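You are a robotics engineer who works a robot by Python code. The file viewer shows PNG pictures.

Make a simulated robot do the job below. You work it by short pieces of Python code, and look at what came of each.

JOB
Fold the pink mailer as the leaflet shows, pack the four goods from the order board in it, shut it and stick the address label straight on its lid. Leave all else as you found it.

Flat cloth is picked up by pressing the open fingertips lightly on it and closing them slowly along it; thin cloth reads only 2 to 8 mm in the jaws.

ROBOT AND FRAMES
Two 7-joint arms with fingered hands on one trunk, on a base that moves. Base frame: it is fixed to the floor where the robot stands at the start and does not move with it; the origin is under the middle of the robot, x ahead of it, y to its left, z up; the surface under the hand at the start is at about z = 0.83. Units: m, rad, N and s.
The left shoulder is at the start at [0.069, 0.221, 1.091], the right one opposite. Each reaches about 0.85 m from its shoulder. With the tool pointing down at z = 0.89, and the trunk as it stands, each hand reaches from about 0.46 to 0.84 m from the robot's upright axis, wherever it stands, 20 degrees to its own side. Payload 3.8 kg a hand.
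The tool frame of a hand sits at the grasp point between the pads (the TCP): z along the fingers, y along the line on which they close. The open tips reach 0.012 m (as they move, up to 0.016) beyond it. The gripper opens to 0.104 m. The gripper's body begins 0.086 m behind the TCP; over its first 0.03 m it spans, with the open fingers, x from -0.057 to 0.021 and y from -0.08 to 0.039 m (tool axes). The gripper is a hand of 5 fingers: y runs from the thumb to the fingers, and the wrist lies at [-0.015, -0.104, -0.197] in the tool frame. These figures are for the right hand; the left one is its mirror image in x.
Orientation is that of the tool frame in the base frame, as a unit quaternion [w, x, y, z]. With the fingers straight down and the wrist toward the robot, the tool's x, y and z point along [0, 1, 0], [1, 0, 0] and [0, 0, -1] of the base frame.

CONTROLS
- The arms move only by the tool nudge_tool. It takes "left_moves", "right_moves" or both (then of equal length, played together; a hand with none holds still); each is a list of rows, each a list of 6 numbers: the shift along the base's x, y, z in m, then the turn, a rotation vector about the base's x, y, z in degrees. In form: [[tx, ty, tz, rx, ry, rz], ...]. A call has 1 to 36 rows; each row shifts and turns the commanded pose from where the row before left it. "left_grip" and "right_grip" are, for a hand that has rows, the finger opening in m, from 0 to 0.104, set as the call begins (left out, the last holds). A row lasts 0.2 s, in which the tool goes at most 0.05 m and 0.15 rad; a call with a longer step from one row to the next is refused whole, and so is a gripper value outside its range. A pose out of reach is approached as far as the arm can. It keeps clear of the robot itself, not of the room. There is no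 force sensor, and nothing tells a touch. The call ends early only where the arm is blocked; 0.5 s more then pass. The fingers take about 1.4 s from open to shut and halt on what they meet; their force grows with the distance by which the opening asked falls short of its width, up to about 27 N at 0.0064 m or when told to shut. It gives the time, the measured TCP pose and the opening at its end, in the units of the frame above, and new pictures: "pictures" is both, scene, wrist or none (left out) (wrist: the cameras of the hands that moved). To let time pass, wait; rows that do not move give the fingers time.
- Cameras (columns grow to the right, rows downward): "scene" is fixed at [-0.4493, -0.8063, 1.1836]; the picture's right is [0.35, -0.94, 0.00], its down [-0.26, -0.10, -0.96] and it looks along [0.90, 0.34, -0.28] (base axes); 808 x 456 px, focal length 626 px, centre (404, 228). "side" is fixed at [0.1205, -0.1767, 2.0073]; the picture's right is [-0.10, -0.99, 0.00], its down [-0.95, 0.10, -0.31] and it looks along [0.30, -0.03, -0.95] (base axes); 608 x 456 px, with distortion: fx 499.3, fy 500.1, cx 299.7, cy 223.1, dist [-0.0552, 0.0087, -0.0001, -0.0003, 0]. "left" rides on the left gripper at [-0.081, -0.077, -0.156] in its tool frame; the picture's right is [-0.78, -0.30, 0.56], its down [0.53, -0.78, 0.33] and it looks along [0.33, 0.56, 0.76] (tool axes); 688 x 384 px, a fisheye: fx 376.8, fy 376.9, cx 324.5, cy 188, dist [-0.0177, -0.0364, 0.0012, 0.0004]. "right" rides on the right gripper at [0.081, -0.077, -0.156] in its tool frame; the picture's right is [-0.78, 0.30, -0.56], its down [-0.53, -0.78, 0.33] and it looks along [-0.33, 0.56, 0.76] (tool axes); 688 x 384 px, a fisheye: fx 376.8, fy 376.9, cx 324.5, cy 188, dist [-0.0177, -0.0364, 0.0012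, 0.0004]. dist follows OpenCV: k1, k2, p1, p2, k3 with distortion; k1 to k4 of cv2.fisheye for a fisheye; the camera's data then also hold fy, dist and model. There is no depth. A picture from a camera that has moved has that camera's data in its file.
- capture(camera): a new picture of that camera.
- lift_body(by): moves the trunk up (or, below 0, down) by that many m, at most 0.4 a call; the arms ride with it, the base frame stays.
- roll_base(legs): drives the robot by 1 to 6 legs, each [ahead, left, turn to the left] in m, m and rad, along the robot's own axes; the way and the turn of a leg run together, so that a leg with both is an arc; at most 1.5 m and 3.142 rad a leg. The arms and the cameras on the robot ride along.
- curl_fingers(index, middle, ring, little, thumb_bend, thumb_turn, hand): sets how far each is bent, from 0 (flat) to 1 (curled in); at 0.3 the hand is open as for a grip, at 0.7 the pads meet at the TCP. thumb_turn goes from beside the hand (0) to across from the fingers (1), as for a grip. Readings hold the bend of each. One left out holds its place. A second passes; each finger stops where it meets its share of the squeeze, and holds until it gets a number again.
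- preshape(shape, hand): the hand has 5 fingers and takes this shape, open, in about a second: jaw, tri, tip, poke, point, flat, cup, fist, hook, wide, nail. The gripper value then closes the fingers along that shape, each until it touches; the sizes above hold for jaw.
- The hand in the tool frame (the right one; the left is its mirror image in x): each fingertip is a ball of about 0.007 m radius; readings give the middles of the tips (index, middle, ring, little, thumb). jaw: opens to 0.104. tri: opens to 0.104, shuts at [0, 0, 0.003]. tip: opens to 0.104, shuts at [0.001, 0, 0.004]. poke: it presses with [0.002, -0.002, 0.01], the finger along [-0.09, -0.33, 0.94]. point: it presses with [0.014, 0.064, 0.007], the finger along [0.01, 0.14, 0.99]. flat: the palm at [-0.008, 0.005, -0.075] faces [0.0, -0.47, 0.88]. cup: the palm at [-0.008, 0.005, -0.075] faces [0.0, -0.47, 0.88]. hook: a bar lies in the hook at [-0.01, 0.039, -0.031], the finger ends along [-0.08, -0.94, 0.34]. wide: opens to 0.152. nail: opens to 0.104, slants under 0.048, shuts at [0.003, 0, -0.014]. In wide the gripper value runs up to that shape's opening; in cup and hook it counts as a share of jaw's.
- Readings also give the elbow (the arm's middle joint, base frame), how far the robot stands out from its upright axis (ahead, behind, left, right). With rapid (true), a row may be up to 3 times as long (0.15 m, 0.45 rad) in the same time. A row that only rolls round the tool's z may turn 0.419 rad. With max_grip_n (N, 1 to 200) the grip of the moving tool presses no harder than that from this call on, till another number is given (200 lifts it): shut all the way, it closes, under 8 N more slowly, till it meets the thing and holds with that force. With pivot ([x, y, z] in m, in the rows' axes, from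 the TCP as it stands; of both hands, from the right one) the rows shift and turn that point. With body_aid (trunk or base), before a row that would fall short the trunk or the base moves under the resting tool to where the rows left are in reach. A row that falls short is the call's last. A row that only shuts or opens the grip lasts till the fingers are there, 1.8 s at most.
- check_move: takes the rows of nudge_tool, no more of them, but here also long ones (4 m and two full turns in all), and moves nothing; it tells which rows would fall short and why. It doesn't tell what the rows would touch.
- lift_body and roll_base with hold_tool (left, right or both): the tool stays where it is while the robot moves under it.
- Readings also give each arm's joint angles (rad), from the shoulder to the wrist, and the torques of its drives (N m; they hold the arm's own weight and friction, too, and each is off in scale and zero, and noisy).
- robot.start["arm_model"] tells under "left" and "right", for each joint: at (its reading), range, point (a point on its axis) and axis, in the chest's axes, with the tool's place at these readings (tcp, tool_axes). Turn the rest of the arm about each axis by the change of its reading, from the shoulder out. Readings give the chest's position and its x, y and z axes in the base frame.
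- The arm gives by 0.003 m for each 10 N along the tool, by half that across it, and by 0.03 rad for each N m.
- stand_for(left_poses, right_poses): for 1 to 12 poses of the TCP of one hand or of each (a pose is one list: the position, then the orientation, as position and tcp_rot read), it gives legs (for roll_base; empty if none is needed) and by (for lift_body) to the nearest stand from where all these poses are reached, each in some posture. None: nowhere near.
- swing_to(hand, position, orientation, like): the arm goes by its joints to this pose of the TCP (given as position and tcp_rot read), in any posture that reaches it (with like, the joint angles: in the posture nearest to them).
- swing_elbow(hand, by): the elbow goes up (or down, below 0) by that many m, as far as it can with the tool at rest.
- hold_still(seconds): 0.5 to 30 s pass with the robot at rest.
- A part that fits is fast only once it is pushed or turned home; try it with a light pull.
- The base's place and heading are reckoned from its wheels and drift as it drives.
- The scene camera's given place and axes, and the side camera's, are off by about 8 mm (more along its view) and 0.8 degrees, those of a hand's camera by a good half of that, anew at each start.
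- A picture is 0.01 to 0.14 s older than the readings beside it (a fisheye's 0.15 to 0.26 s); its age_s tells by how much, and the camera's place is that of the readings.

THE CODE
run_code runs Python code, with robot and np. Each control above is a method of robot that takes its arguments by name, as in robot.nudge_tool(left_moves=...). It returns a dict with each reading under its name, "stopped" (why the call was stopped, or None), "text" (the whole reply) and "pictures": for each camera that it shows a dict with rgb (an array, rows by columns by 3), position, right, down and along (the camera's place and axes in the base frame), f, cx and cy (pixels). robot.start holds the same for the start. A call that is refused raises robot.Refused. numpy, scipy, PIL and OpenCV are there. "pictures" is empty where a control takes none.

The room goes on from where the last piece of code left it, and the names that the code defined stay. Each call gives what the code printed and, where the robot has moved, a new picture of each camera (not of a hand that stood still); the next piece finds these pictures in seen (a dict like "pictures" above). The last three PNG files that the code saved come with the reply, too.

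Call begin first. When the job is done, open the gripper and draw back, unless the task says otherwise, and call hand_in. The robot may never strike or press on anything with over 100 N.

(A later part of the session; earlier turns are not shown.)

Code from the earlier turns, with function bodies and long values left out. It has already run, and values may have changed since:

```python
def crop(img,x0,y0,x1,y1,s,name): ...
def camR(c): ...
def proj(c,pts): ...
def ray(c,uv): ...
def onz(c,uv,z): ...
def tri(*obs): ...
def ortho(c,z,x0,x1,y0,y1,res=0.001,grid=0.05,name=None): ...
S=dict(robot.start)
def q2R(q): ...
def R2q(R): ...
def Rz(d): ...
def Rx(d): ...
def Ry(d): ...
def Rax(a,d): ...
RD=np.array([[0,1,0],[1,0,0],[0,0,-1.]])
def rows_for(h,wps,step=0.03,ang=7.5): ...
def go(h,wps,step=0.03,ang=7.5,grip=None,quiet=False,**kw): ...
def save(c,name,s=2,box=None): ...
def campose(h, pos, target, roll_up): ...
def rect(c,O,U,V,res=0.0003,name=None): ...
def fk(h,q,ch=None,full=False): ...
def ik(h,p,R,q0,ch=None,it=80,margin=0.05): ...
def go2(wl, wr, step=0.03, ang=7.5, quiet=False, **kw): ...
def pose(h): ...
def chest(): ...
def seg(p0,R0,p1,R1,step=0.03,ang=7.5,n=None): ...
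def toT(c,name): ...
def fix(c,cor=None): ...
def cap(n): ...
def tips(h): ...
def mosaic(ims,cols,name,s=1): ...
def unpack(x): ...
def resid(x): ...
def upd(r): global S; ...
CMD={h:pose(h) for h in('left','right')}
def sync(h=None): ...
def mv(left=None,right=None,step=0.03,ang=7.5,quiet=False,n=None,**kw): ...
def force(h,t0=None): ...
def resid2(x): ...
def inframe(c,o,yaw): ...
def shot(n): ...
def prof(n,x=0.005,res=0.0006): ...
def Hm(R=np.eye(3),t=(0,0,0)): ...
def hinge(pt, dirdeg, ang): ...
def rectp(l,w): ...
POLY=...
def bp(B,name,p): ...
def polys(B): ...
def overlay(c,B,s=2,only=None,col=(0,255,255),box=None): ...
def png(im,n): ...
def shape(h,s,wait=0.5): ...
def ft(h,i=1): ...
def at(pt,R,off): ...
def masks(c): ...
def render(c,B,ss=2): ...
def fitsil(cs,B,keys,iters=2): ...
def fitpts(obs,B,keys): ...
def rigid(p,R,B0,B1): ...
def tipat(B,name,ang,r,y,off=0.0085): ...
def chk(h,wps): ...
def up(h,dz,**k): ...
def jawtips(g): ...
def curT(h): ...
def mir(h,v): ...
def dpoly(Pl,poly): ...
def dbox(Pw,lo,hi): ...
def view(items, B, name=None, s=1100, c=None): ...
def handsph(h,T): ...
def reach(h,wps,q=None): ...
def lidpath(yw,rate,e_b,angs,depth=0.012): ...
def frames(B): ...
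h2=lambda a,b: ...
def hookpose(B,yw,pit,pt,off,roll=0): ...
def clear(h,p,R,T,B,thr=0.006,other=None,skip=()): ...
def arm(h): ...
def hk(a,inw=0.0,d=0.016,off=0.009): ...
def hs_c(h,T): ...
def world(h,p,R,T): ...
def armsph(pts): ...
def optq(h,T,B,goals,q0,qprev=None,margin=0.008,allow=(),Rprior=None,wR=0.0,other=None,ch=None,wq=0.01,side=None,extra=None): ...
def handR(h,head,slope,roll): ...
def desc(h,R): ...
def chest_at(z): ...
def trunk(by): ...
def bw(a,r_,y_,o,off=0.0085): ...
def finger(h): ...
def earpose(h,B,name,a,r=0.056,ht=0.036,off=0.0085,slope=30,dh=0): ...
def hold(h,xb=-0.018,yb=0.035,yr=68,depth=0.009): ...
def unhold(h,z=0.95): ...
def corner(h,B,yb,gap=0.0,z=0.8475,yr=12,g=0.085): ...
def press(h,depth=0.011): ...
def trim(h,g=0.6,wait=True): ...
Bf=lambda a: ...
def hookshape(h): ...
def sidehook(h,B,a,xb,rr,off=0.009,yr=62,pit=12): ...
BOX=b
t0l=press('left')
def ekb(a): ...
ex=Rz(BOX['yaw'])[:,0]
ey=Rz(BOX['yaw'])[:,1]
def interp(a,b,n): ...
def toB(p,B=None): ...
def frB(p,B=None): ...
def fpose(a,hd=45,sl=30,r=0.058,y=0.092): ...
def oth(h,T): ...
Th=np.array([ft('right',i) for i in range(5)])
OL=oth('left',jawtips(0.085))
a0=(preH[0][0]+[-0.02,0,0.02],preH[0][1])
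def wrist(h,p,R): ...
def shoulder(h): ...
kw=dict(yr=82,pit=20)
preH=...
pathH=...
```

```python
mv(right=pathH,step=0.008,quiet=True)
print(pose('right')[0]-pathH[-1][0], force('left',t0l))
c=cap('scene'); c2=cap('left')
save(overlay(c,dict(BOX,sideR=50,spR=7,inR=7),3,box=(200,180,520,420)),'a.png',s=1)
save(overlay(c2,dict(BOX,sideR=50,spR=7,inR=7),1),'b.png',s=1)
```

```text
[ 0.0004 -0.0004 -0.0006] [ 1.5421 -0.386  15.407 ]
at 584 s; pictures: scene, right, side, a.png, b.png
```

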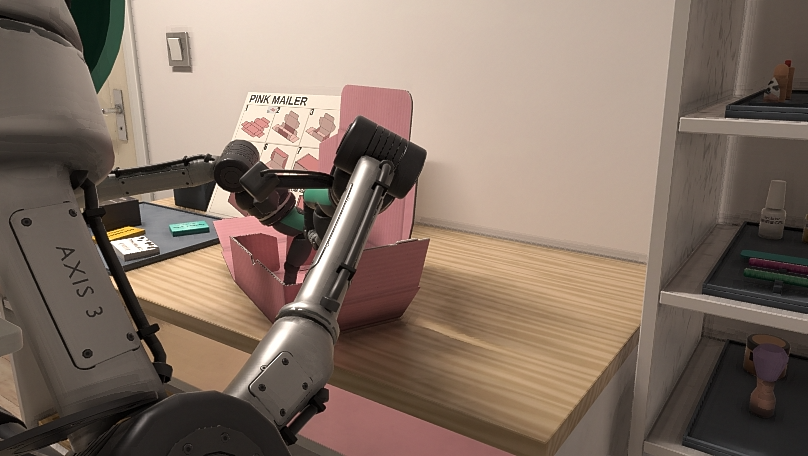

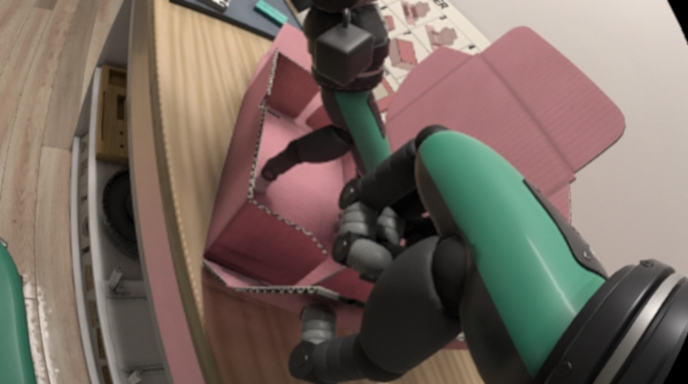

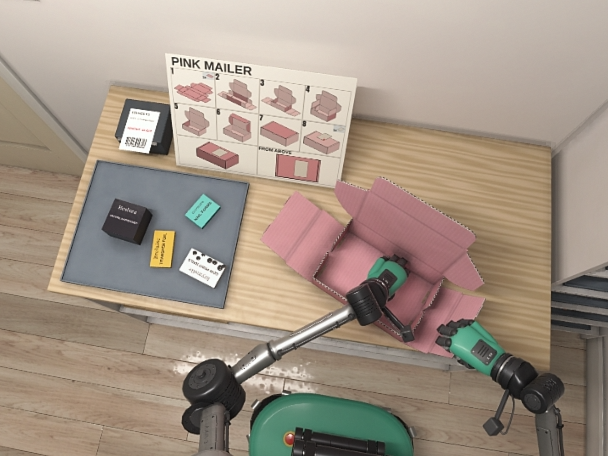

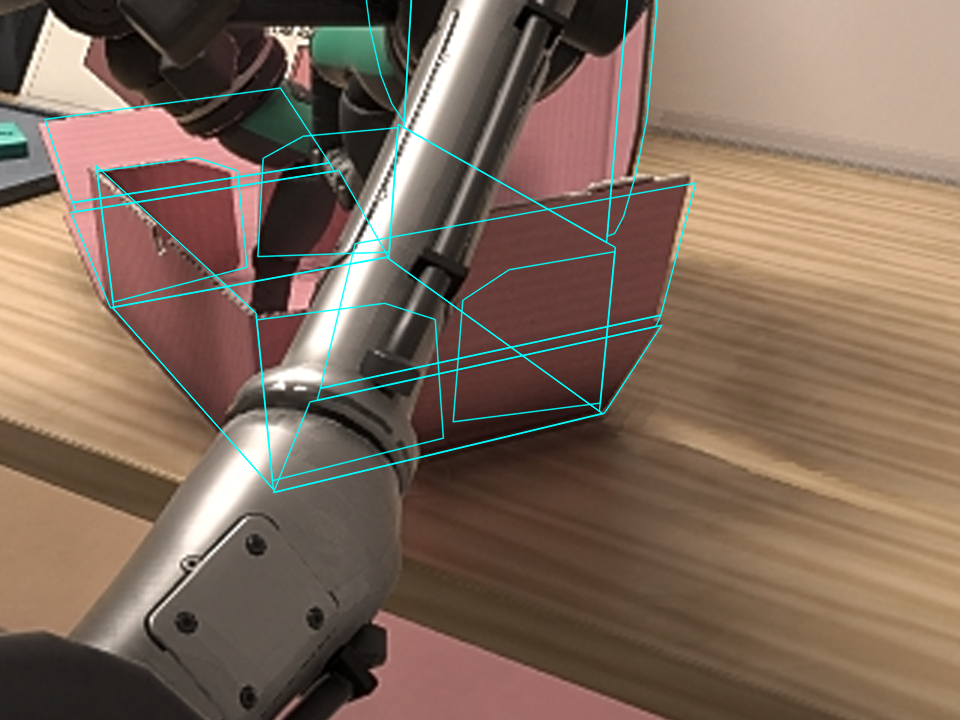

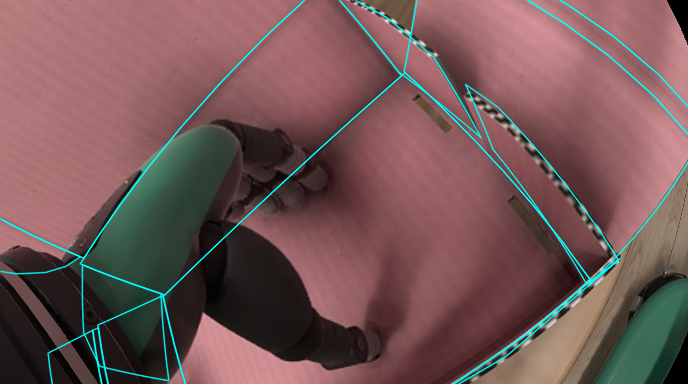

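```python
mv(right=[sidehook('right',BOX,a,-0.058,0.148,**kw) for a in (45,30,17)]+[sidehook('right',BOX,17,-0.058,0.205,**kw)],step=0.015,quiet=True)
p,R=CMD['right']
mv(right=[(p-ey*0.05+[-0.01,0,0.03],R)],step=0.025,quiet=True)
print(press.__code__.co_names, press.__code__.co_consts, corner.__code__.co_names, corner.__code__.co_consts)
cs=[cap('side'),cap('scene')]
B1=fitsil(cs,dict(BOX,sideR=25),['x','y','yaw','sideR','sideL','back','wingR'])
print(B1)
```

```text
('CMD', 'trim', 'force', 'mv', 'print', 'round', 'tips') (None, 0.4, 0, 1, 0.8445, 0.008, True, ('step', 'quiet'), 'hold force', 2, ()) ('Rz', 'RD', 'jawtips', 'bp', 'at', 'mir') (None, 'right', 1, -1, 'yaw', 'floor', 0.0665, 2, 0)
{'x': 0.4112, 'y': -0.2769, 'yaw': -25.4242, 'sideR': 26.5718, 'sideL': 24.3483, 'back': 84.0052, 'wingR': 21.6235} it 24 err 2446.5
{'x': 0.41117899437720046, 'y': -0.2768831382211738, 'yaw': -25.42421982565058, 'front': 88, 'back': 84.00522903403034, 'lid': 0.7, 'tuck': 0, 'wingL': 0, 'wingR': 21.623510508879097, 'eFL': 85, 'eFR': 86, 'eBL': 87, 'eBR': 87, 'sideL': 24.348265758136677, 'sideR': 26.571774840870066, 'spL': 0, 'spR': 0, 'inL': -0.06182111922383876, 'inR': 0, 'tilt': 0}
at 588 s; pictures: scene, right, side
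```

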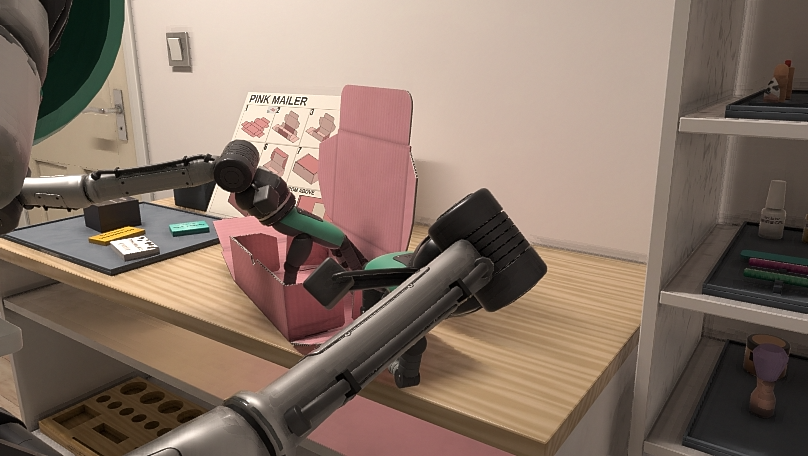

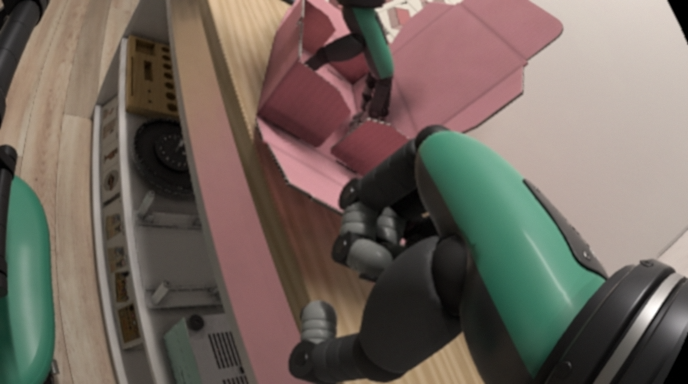

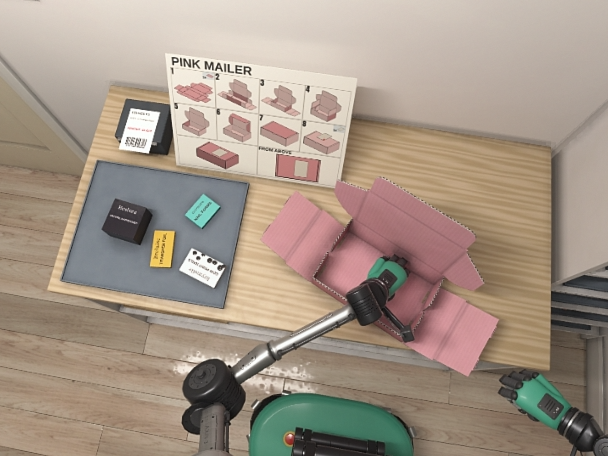

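```python
BOX.update(sideR=26.5,back=84,wingR=21.5,y=-0.278,x=0.4114,yaw=-25.5)
def Bside(B,h,th):
    s='R' if h=='right' else 'L'
    if th<=104: k=np.clip((th-26)/14,0,1)*7; sd=th-2*k
    else: sd=90; k=(th-90)/2
    D=dict(B); D['side'+s]=sd; D['sp'+s]=k; D['in'+s]=k; return D
def rollpose(B,h,th,r=None,xb=-0.012,g=None,phi=None,dh=0):
    s='R' if h=='right' else 'L'; sg=1 if h=='right' else -1
    D=Bside(B,h,th)
    if r is None: r=np.interp(th,[40,100,150,210,270],[0.062,0.056,0.054,0.052,0.048])
    F=toB(bp(D,'in'+s,(r,0,-0.0085)),B); F[0]=xb
    if th>=150:
        zt=np.interp(th,[150,180,210,240,270],[0.04,0.04,0.04,0.036,0.032])
        T=np.array([xb,-sg*(0.126+0.0085),zt]); d=F-T
        g0=np.linalg.norm(d)-0.016; ph0=np.degrees(np.arctan2(d[2],sg*d[1]))
    else:
        g0=np.interp(th,[60,100,150],[0.02,0.075,0.08]); ph0=np.interp(th,[40,100,150],[62,58,55])
    g=g0 if g is None else g; phi=ph0 if phi is None else phi
    R=Rz(B['yaw']+sg*(90+dh))@Ry(-phi)@RD
    p=frB(F,B)-R@np.array([0,0.008+g/2,0.003])
    return p,R,g,phi,D
LH=corner('left',BOX,0.04)
OL2=('left',)+tuple(LH)+(jawtips(0.085),)
print(clear('left',*LH,jawtips(0.085),BOX))
for th in (26,40,55,70,85,100,115,130,150,165,180,195,210,225,240,255,270):
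    p,R,g,phi,D=rollpose(BOX,'right',th)
    D['back']=77 if th<170 else 88
    print(th,np.round(toB(p),3),round(g,3),round(phi),clear('right',p,R,jawtips(g),D,other=OL2),clear('left',*LH,jawtips(0.085),D,skip=('floor','back')), round(np.linalg.norm(wrist('right',p,R)-[-0.065,-0.495,1.228]),2))
```

```text
{'index/back': 3, 'index_tip/back': 4, 'middle/back': -9, 'middle_tip/back': -4, 'ring/back': -8, 'ring_tip/back': -5, 'little/back': -3, 'little_tip/back': -3, 'middle/lid': -1, 'ring/lid': 0, 'little/lid': 4}
26 [-0.012 -0.275  0.045] 0.02 62 {'index/inR': -7, 'index_tip/inR': -6, 'middle/inR': -2, 'middle_tip/inR': -8, 'ring/inR': -3, 'ring_tip/inR': -8, 'little_tip/inR': 0} {} 0.5
40 [-0.012 -0.268  0.059] 0.02 62 {'index/inR': -7, 'index_tip/inR': -4, 'middle/inR': -4, 'middle_tip/inR': -7, 'ring/inR': -5, 'ring_tip/inR': -5, 'little_tip/inR': 4} {} 0.49
55 [-0.012 -0.244  0.09 ] 0.02 61 {'index/inR': -4, 'index_tip/inR': -3, 'middle/inR': -8, 'middle_tip/inR': -6, 'ring/inR': -4, 'ring_tip/inR': -3} {} 0.46
70 [-0.012 -0.217  0.107] 0.034 60 {'index/inR': 1, 'index_tip/inR': 0, 'middle/inR': -5, 'middle_tip/inR': -4, 'ring/inR': 0, 'ring_tip/inR': 0} {} 0.44
85 [-0.012 -0.188  0.112] 0.054 59 {'index_tip/inR': 0, 'middle/inR': 1, 'middle_tip/inR': -1, 'ring_tip/inR': 3} {} 0.44
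100 [-0.012 -0.156  0.108] 0.075 58 {'index_tip/inR': 0, 'middle_tip/inR': -1, 'ring_tip/inR': 3} {} 0.44
115 [-0.012 -0.136  0.105] 0.076 57 {'index_tip/inR': 0, 'middle_tip/inR': -1, 'ring_tip/inR': 3} {} 0.44
130 [-0.012 -0.123  0.098] 0.078 56 {'index_tip/inR': -1, 'middle_tip/inR': -1, 'ring_tip/inR': 3} {} 0.44
150 [-0.012 -0.109  0.083] 0.083 56 {'thumb_tip/eFR': -1, 'thumb_tip/sideR': 1, 'index_tip/inR': -1, 'middle_tip/inR': -1, 'ring_tip/inR': 2} {} 0.45
165 [-0.012 -0.105  0.076] 0.077 48 {'thumb_tip/eFR': -1, 'thumb_tip/sideR': 0, 'index_tip/inR': -1, 'middle_tip/inR': -1, 'ring_tip/inR': 2} {'index/inR': 0, 'palm/inR': -2} 0.44
180 [-0.012 -0.103  0.07 ] 0.071 39 {'thumb_tip/eFR': -2, 'thumb_tip/sideR': 0, 'index_tip/inR': -1, 'middle_tip/inR': -1, 'ring_tip/inR': 2, 'ring/other': 6, 'ring_tip/other': 5} {'middle/lid': -7, 'ring/lid': -4, 'little/lid': -2, 'index/inR': -6} 0.43
195 [-0.012 -0.102  0.063] 0.063 31 {'thumb_tip/eFR': -2, 'thumb_tip/sideR': 0, 'index_tip/inR': -1, 'middle_tip/inR': -1, 'ring_tip/inR': 2, 'middle/other': 4, 'ring/other': 2, 'ring_tip/other': 6} {'middle/lid': -7, 'ring/lid': -4, 'little/lid': -2, 'index/inR': -4} 0.42
210 [-0.012 -0.103  0.056] 0.054 22 {'thumb_tip/eFR': -2, 'thumb_tip/sideR': 0, 'index_tip/inR': -1, 'middle_tip/inR': -1, 'ring_tip/inR': 1, 'middle/other': 3, 'ring/other': 1} {'middle/lid': -7, 'ring/lid': -4, 'little/lid': -2, 'index/inR': 3} 0.41
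225 [-0.012 -0.106  0.049] 0.044 15 {'thumb_tip/eFR': -2, 'thumb_tip/sideR': 0, 'index_tip/inR': -1, 'middle_tip/inR': -1, 'ring_tip/inR': 1, 'middle/other': 5, 'ring/other': 3} {'middle/lid': -7, 'ring/lid': -4, 'little/lid': -2} 0.41
240 [-0.012 -0.111  0.043] 0.033 9 {'thumb_tip/eFR': -2, 'thumb_tip/sideR': 0, 'index_tip/inR': -1, 'middle_tip/inR': -1, 'ring_tip/inR': 1, 'little_tip/inR': 6, 'ring/other': 6} {'middle/lid': -7, 'ring/lid': -4, 'little/lid': -2} 0.41
255 [-0.012 -0.116  0.038] 0.021 4 {'thumb_tip/eFR': -2, 'thumb_tip/sideR': 0, 'index_tip/inR': -1, 'middle_tip/inR': -1, 'ring_tip/inR': 0, 'little_tip/inR': 3} {'middle/lid': -7, 'ring/lid': -4, 'little/lid': -2} 0.42
270 [-0.012 -0.122  0.035] 0.009 1 {'thumb_tip/eFR': -2, 'thumb_tip/sideR': 0, 'index_tip/inR': 0, 'middle_tip/inR': 0, 'ring_tip/inR': -1, 'little_tip/inR': -1} {'middle/lid': -7, 'ring/lid': -4, 'little/lid': -2} 0.42
at 588 s; pictures: none, as the robot has not moved
```

```python
print(toB(LH[0]), np.round(Rz(-BOX['yaw'])@LH[1],2))
p,R=pose('left'); print(toB(p), np.round(Rz(-BOX['yaw'])@R,2)); print(np.round([toB(t) for t in tips('left')],4))
print(clear('left',p,R,jawtips(0.085),BOX,skip=('floor',)))
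print(S['left_bend'],S['left_finger_gap'])
```

```text
[ 0.0188 -0.0237  0.021 ] [[ 0.21  0.98  0.  ]
 [ 0.98 -0.21  0.  ]
 [ 0.    0.   -1.  ]]
[ 0.0086 -0.0332  0.0135] [[ 0.14  0.99  0.01]
 [ 0.99 -0.14  0.  ]
 [ 0.    0.01 -1.  ]]
[[ 0.0564 -0.0463  0.0095]
 [ 0.0574 -0.0288  0.01  ]
 [ 0.0621 -0.0125  0.015 ]
 [ 0.0645  0.0017  0.0287]
 [-0.0428 -0.0263  0.0097]]
{'middle/back': -1, 'middle_tip/back': 6, 'ring/back': 2, 'ring_tip/back': 6, 'index_tip/table': 3, 'middle_tip/table': 3, 'thumb_tip/table': 4}
[0.38, 0.39, 0.37, 0.38, 0.39, 0.99] 0.0805
at 588 s; pictures: none, as the robot has not moved
```

```python
def holdpose(B,xb,yb,dy=0,z=0.021,pit=0):
    return frB([xb,yb,z],B), Rz(B['yaw']+dy)@Ry(-pit)@RD
for yb,dy in ((0.025,0),(0.035,0),(0.045,0),(0.04,10),(0.04,-8)):
    LH=holdpose(BOX,0.006,yb,dy,z=0.0135)
    OL2=('left',)+tuple(LH)+(jawtips(0.085),)
    res={}
    for th in (100,115,130,150,165,180,195,210,225,240,255,270):
        p,R,g,phi,D=rollpose(BOX,'right',th); D['back']=90 if th>200 else 84
        for k,v in clear('right',p,R,jawtips(g),D,other=OL2,thr=0.012).items():
            if 'other' in k or 'wing' in k or 'lid' in k or 'back' in k or 'front' in k: res['R '+k]=min(res.get('R '+k,99),v)
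        for k,v in clear('left',*LH,jawtips(0.085),D,skip=('floor','table'),thr=0.012).items(): res['L '+k]=min(res.get('L '+k,99),v)
    print(yb,dy,res)
```

```text
0.025 0 {'L middle/back': -2, 'L middle_tip/back': 8, 'L ring/back': 4, 'L ring_tip/back': 10, 'L cam/inR': 12, 'L index/back': 9, 'L index_tip/back': 12, 'L middle/lid': 7, 'L ring/lid': 12}
0.035 0 {'L middle/back': -2, 'L middle_tip/back': 8, 'L ring/back': 4, 'L ring_tip/back': 10, 'L index/back': 9, 'L index_tip/back': 12, 'L middle/lid': 7, 'L ring/lid': 12}
0.045 0 {'L middle/back': -2, 'L middle_tip/back': 8, 'L ring/back': 4, 'L ring_tip/back': 10, 'L index/back': 9, 'L index_tip/back': 12, 'L middle/lid': 7, 'L ring/lid': 12}
0.04 10 {'L middle/back': 1, 'L cam/inR': 12, 'L index/back': 9, 'L index_tip/back': 11, 'L middle_tip/back': 11, 'L ring/back': 9, 'L middle/lid': 9}
0.04 -8 {'L middle/back': -3, 'L middle_tip/back': 7, 'L ring/back': 0, 'L ring_tip/back': 6, 'L little/back': 7, 'L little_tip/back': 7, 'L index/back': 10, 'L middle/lid': 6, 'L ring/lid': 8}
at 588 s; pictures: none, as the robot has not moved
```

```python
p,R=CMD['left']
LH=holdpose(BOX,0.004,0.032,0,z=0.021)
mv(left=[(pose('left')[0]+[0,0,0.004],R),(pose('left')[0]+[0,0,0.018]-ex*0.005,R),(LH[0]+[0,0,0.008],LH[1]),LH],step=0.015,quiet=True)
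t0l=press('left')
print(toB(pose('left')[0]))
p,R=CMD['right']
p0,R0,g,phi,D=rollpose(BOX,'right',26)
start=(frB([-0.012,-0.345,0.050]),R0)
mv(right=[(start[0]+[0,0,0.06],R0)],step=0.03,quiet=True)
shape('right','jaw',True)
print(S['right_finger_gap'])
mv(right=[CMD['right']],right_grip=0.02,quiet=True)
print(clear('right',*start,jawtips(0.02),BOX,thr=0.02))
print(arm('right'))
```

```text
hold force [ 0.8 -0.  15.6] [0.8406 0.8416 0.8462 0.8598 0.8403]
[0.0057 0.031  0.0144]
Traceback (most recent call last):
  File "code111", line 10, in <module>
    shape('right','jaw',True)
    ~~~~~^^^^^^^^^^^^^^^^^^^^
  File "code22", line 8, in shape
    if wait: upd(robot.hold_still(seconds=wait))
                 ~~~~~~~~~~~~~~~~^^^^^^^^^^^^^^
Refused: true is not a number from 0.5 to 30
at 595 s; pictures: scene, right, left, side
```

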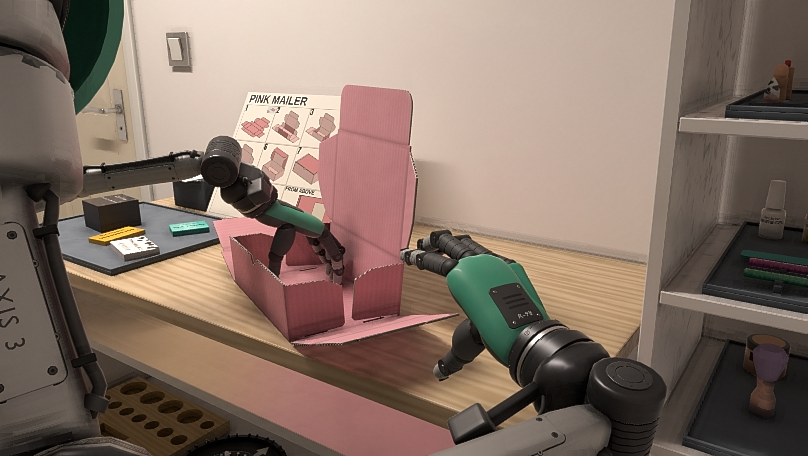

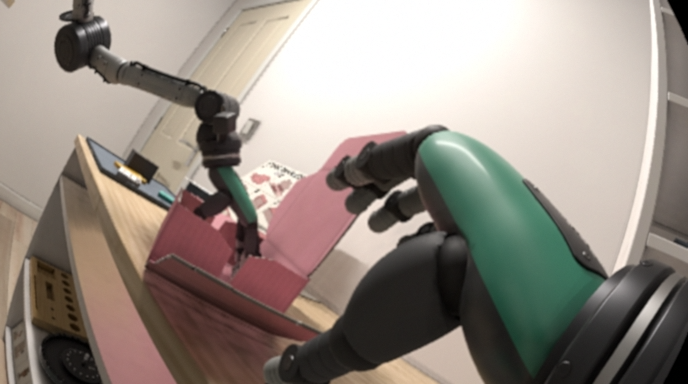

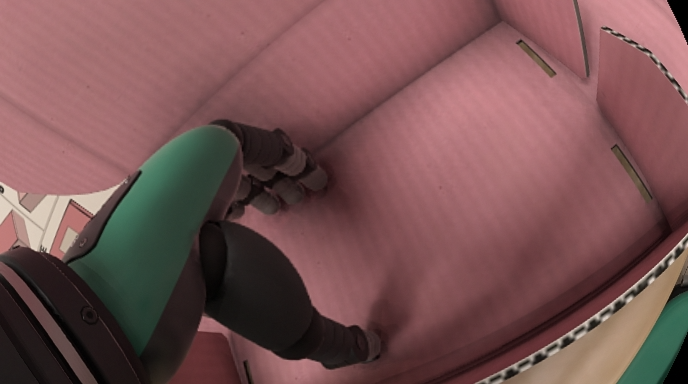

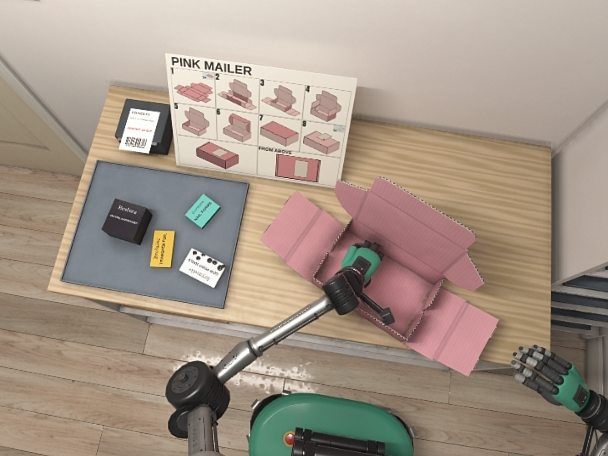

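```python
mv(right=[CMD['right']],right_grip=0.02,quiet=True)
print(S['right_finger_gap'],clear('right',*start,jawtips(0.02),BOX,thr=0.02))
ths=[26,40,55,70,85,100,115,130,150,165,180,195,210,225,240,255,270]
print(chk('right',[start]+[rollpose(BOX,'right',t)[:2] for t in ths]))
upd(robot.curl_fingers(little=0.2,hand='left'))
print(S['left_bend'],np.round([toB(t) for t in tips('left')],4))
cs=[cap('side'),cap('scene')]
B1=fitsil(cs,dict(BOX),['back','lid'])
```

```text
0.0173 {}
['every row is in reach']
True
[0.38, 0.37, 0.37, 0.29, 0.37, 0.98] [[ 0.0544  0.0245  0.0102]
 [ 0.0554  0.0416  0.0107]
 [ 0.0552  0.0588  0.0157]
 [ 0.0624  0.076   0.035 ]
 [-0.0466  0.0301  0.01  ]]
{'back': 86.5256, 'lid': -2.8043} it 4 err 2178.6
at 598 s; pictures: scene, right, side
```

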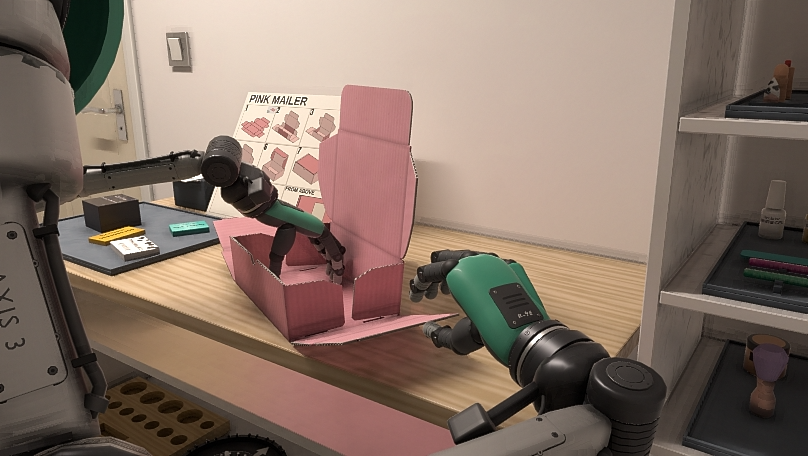

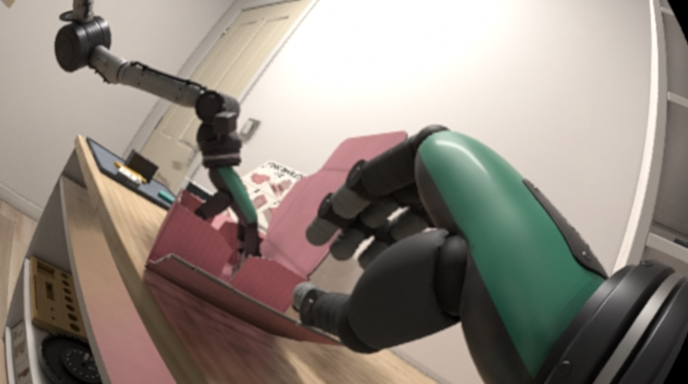

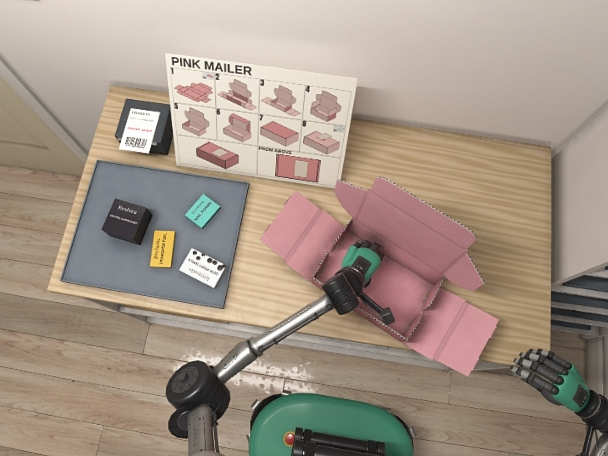

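```python
upd(robot.hold_still(seconds=1))
print(S['left_bend'],np.round(toB(tips('left')[3]),4))
if toB(tips('left')[3])[0]<0.074:
    upd(robot.curl_fingers(little=0.12,hand='left')); upd(robot.hold_still(seconds=1))
    print(S['left_bend'],np.round(toB(tips('left')[3]),4))
cs=[cap('side'),cap('scene')]
B1=fitsil(cs,dict(BOX),['back'])
```

```text
[0.38, 0.37, 0.37, 0.27, 0.37, 0.98] [0.0635 0.076  0.0354]
[0.38, 0.37, 0.37, 0.17, 0.37, 0.98] [0.0708 0.0783 0.0402]
{'back': 84.3083} it 2 err 2271.4
at 601 s; pictures: scene, side
```

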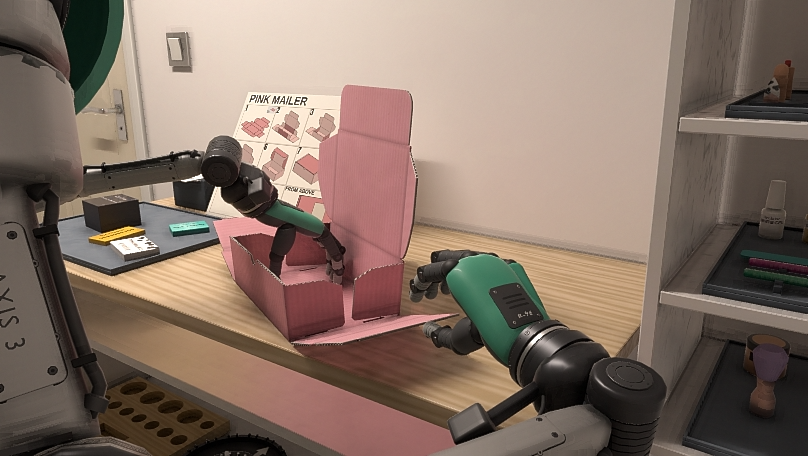

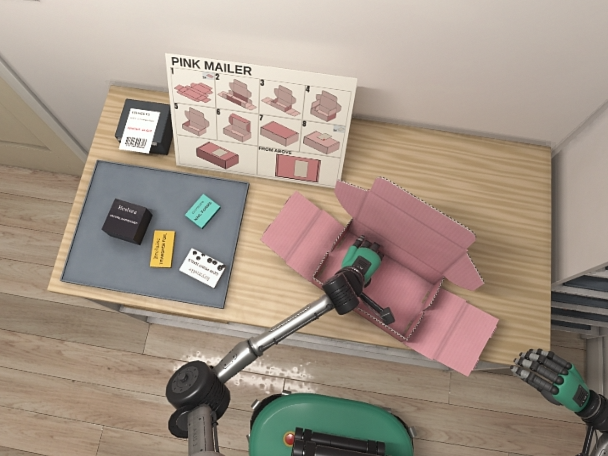

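```python
upd(robot.curl_fingers(little=0.0,hand='left')); upd(robot.hold_still(seconds=1))
print(S['left_bend'],np.round(toB(tips('left')[3]),4))
cs=[cap('side'),cap('scene')]
B1=fitsil(cs,dict(BOX),['back'])
print(np.round([toB(bp(B1,'wingR',(r,y,0.0015))) for r,y in POLY['wingR']],4))
```

```text
[0.38, 0.37, 0.37, 0.07, 0.37, 0.98] [0.0766 0.0827 0.0454]
{'back': 82.9384} it 3 err 2288.7
[[ 0.0877 -0.1145  0.083 ]
 [ 0.0818 -0.1312  0.0902]
 [ 0.0767 -0.1479  0.1039]
 [ 0.0724 -0.1656  0.128 ]
 [ 0.0704 -0.1786  0.1564]
 [ 0.0757 -0.1786  0.2041]
 [ 0.1036 -0.1145  0.2262]]
at 602 s; pictures: scene, side
```

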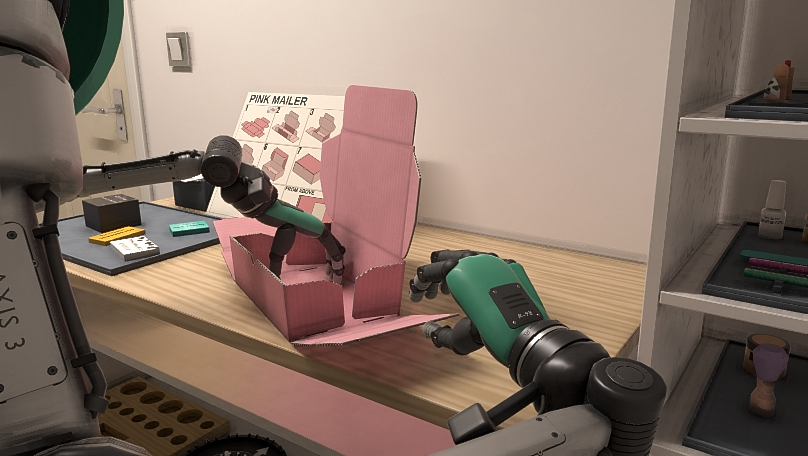

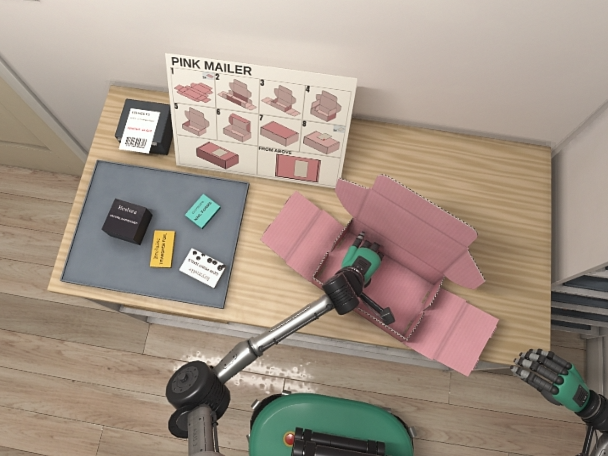

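```python
for b in (0.15,0.08,0.02):
    upd(robot.curl_fingers(ring=b,hand='left')); upd(robot.hold_still(seconds=1))
    print(S['left_bend'],np.round(toB(tips('left')[2]),4))
    cs=[cap('side'),cap('scene')]
    B1=fitsil(cs,dict(BOX,back=B1['back']),['back'])
    if B1['back']<78.5: break
B1=fitsil(cs,B1,['x','y','yaw','back'])
print(np.round([toB(bp(B1,'wingR',(r,y,0.0015)),B1) for r,y in POLY['wingR']],4), force('left',t0l))
```

```text
[0.38, 0.36, 0.2, 0.0, 0.34, 0.98] [0.078  0.0612 0.0211]
{'back': 70.3526} it 7 err 2396.9
{'x': 0.4105, 'y': -0.2785, 'yaw': -25.2616, 'back': 70.0822} it 2 err 2253.2
[[ 0.1056 -0.1145  0.0791]
 [ 0.1015 -0.1312  0.0874]
 [ 0.0995 -0.1479  0.1018]
 [ 0.1007 -0.1656  0.1263]
 [ 0.1051 -0.1786  0.1544]
 [ 0.1209 -0.1786  0.1998]
 [ 0.153  -0.1145  0.215 ]] [-3.0185  2.2166 16.1871]
at 604 s; pictures: scene, side
```

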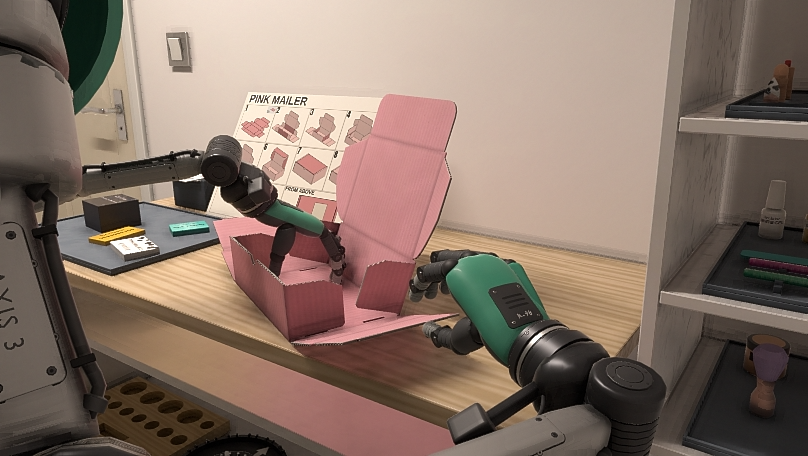

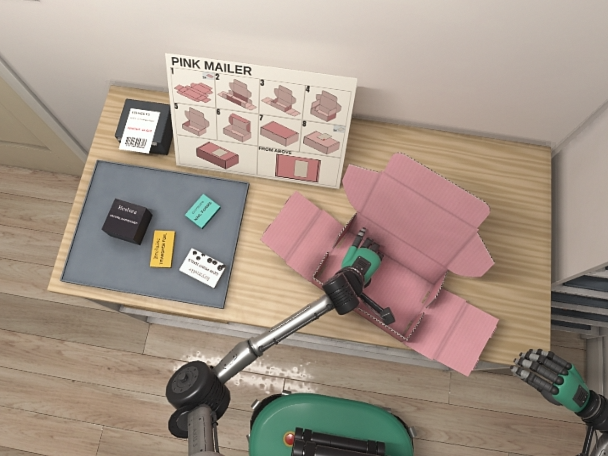

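```python
upd(robot.curl_fingers(ring=0.25,little=0.1,hand='left')); upd(robot.hold_still(seconds=1))
print(S['left_bend'],np.round(toB(tips('left')[2]),4))
cs=[cap('side'),cap('scene')]
B1=fitsil(cs,dict(BOX,back=77),['back'])
mv(right=[start],step=0.02,quiet=True)
trim('right')
print(np.round([toB(t) for t in tips('right')],4))
print(toB(start[0]))
```

```text
[0.38, 0.37, 0.26, 0.1, 0.35, 0.98] [0.0713 0.059  0.0153]
{'back': 80.6192} it 4 err 2269.9
[[-0.0195 -0.3322  0.0614]
 [-0.002  -0.3315  0.0629]
 [ 0.0148 -0.3352  0.0644]
 [ 0.0294 -0.3442  0.0717]
 [-0.0121 -0.3485  0.0307]]
[-0.012 -0.345  0.05 ]
at 608 s; pictures: scene, right, side
```

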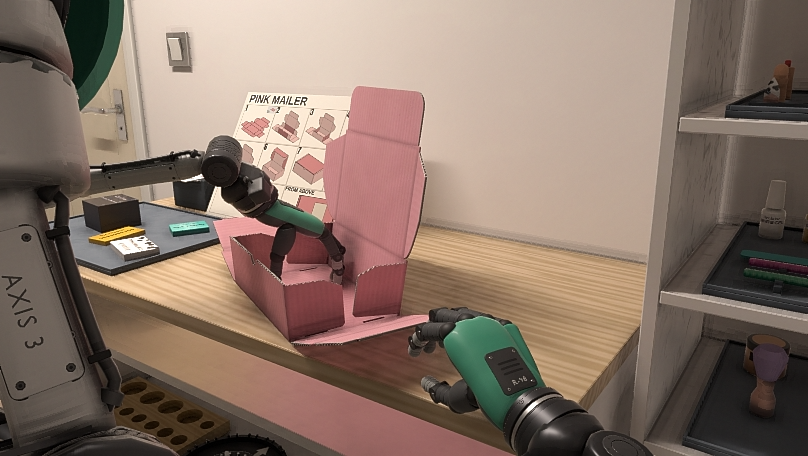

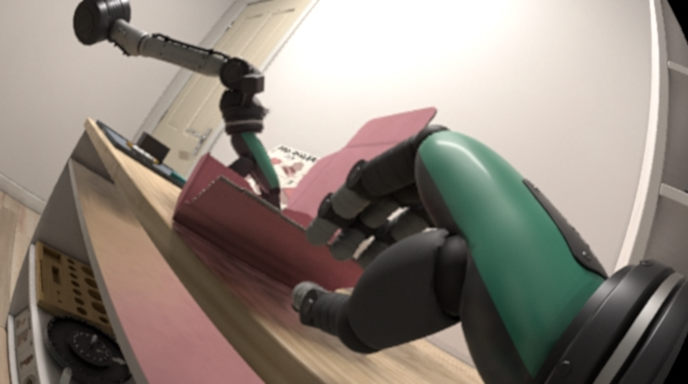

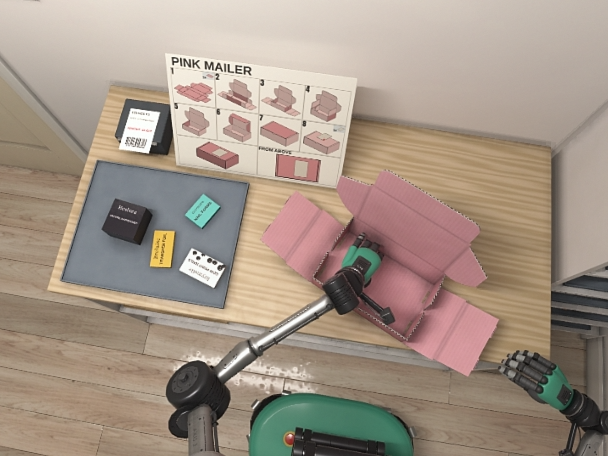

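```python
upd(robot.curl_fingers(ring=0.205,hand='left'))
R0=start[1]
def fpose2(y,z,g,R=R0,xb=-0.012): return (frB([xb,y,z])-R@np.array([0,0.008+g/2,0.003]),R)
ws=[fpose2(-0.30,0.049,0.02),fpose2(-0.272,0.049,0.02),fpose2(-0.262,0.056,0.02)]
for w in ws: print(clear('right',*w,jawtips(0.02),BOX))
mv(right=ws,step=0.01,quiet=True)
c0=cap('scene')
mv(right=[rollpose(BOX,'right',t)[:2] for t in (40,50,60)],step=0.008,quiet=True)
c1=cap('scene')
cs=[cap('side'),c1]
B1=fitsil(cs,dict(Bside(BOX,'right',60),back=77),['x','y','yaw','back','sideR'])
mosaic([overlay(c0,dict(BOX,back=77),2,box=(200,170,540,420)),overlay(c1,B1,2,box=(200,170,540,420))],2,'a.png')
```

```text
{}
{'index/inR': 3, 'middle/inR': -4, 'middle_tip/inR': 6, 'ring/inR': 0}
{'index/inR': -8, 'index_tip/inR': -3, 'middle/inR': -5, 'middle_tip/inR': -5, 'ring/inR': -7, 'ring_tip/inR': -4, 'little/inR': 4, 'little_tip/inR': 0}
{'x': 0.4185, 'y': -0.27, 'yaw': -24.9546, 'back': 69.2587, 'sideR': 44.8076} it 5 err 1904.8
at 614 s; pictures: scene, right, side, a.png
```

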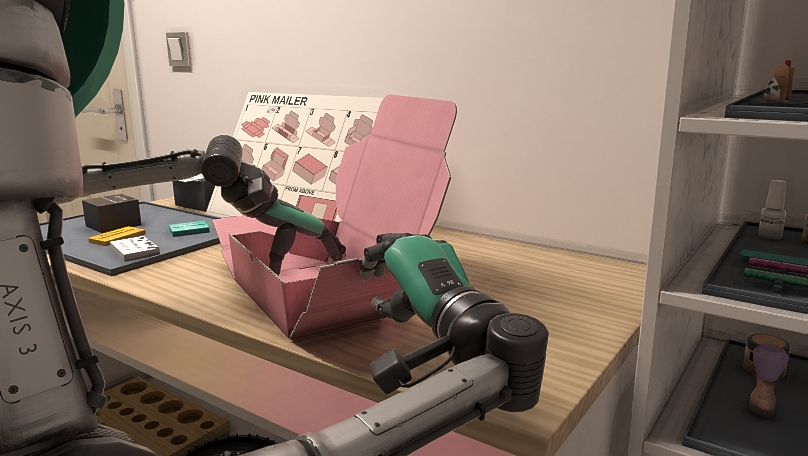

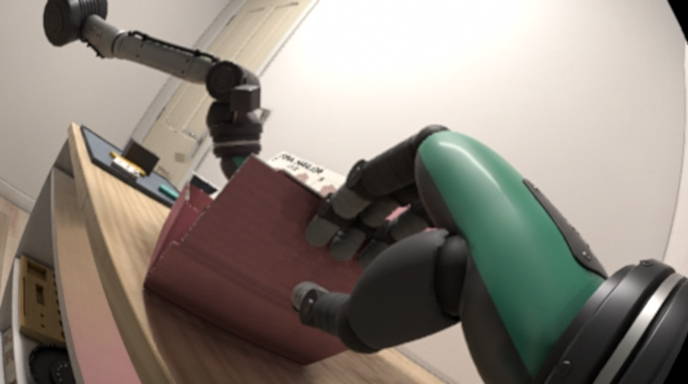

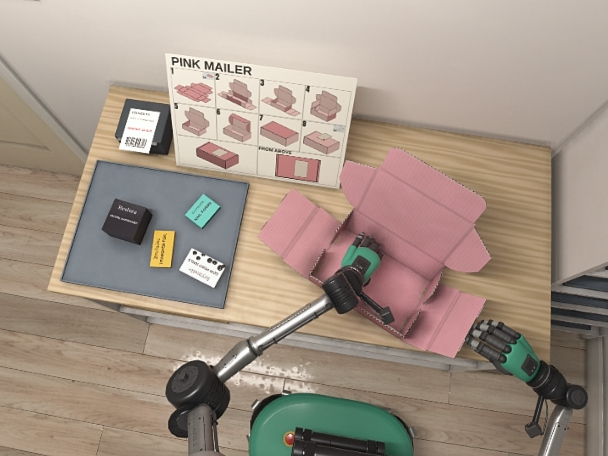

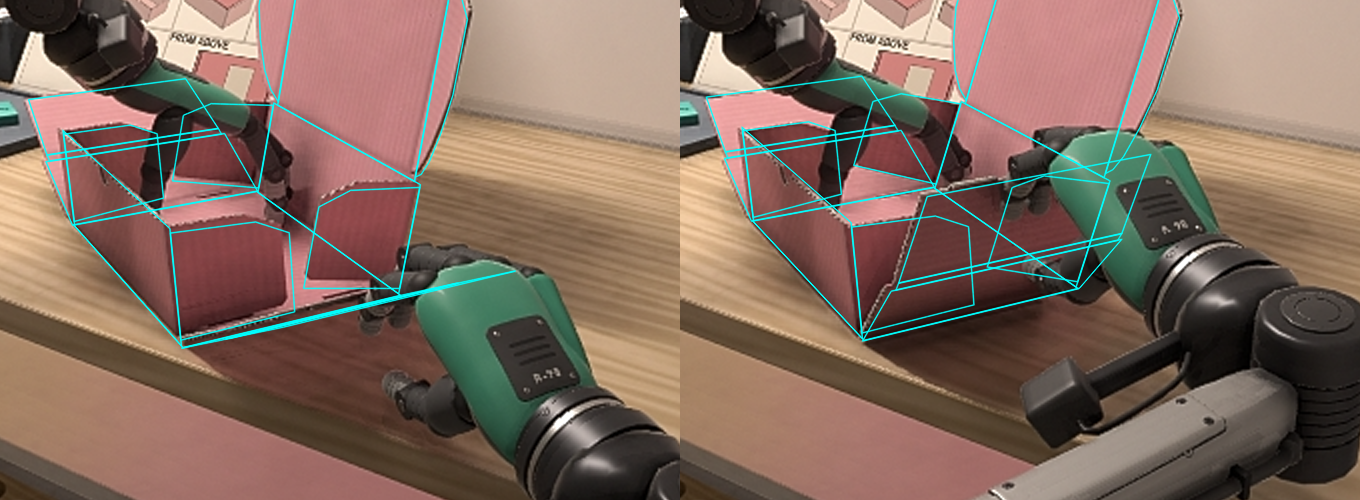

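```python
cl=cap('left'); cr=cap('right')
B2=fitsil(cs,B1,['x','y','yaw','back','sideR','inR','front'])
mosaic([overlay(cl,B2,1),overlay(cr,B2,1)],2,'a.png')
save(overlay(cs[0],B2,3,box=(240,130,540,390)),'b.png',s=1)
print(S['left_bend'],np.round([toB(t,B2) for t in tips('left')],4),force('left',t0l))
```

```text
{'x': 0.4187, 'y': -0.2703, 'yaw': -24.8534, 'back': 69.3701, 'sideR': 39.0848, 'inR': 18.0315, 'front': 88.0261} it 4 err 1981.1
[0.38, 0.33, 0.19, 0.1, 0.37, 1.0] [[ 0.0505  0.0152  0.0091]
 [ 0.0575  0.0338  0.0098]
 [ 0.077   0.0512  0.0205]
 [ 0.0728  0.0716  0.0437]
 [-0.0471  0.0283  0.0097]] [-3.649   5.6318 18.4856]
at 614 s; pictures: a.png, b.png
```

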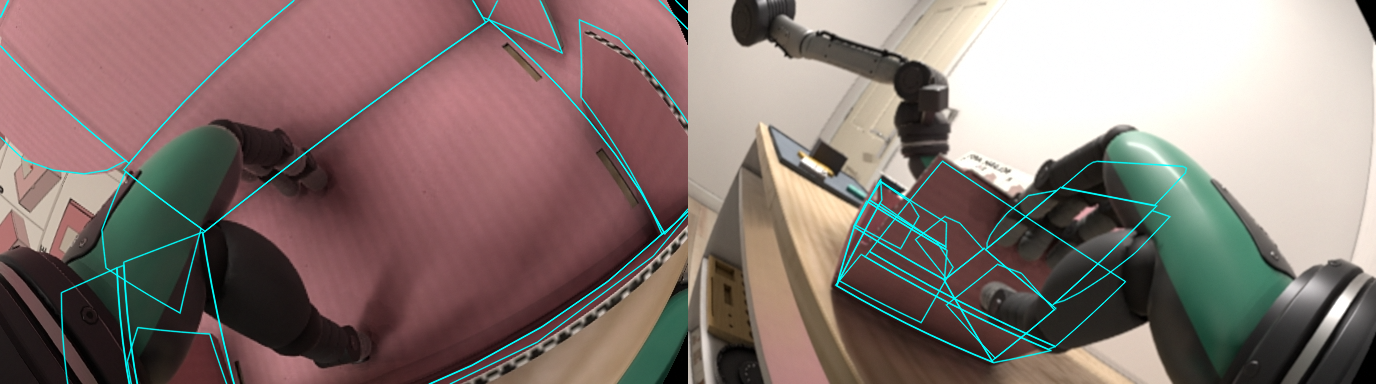

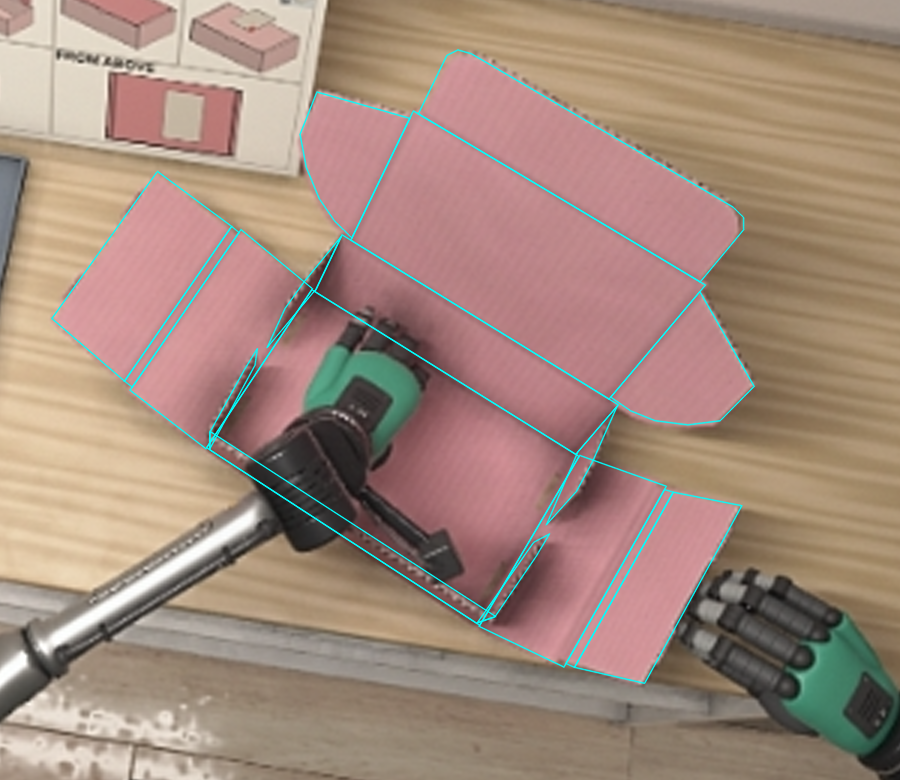

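```python
BOX.update(x=0.4187,y=-0.2703,yaw=-24.9,front=85)
def rollto(h,th,dg=0.003,step=0.007,**k):
    p,R,g,phi,D=rollpose(BOX,h,th,**k)
    mv(**{h:[(p,R)],h+'_grip':float(np.clip(g+dg,0,0.104))},step=step,ang=2.5,quiet=True)
    return D
for th in (70,85,100): D=rollto('right',th)
print(np.round([toB(t) for t in tips('right')],4),S['right_finger_gap'])
cs=[cap('side'),cap('scene')]; cr=cap('right')
D['back']=70
mosaic([overlay(cs[1],D,2,box=(200,160,544,352)),overlay(cr,D,1)],2,'a.png')
save(overlay(cs[0],D,3,box=(240,130,540,390)),'b.png',s=1)
```

```text
[[-0.0173 -0.1298  0.1472]
 [-0.     -0.129   0.1468]
 [ 0.0168 -0.1331  0.1484]
 [ 0.0324 -0.1438  0.1575]
 [-0.0108 -0.1793  0.0682]] 0.0779
at 619 s; pictures: scene, right, side, a.png, b.png
```

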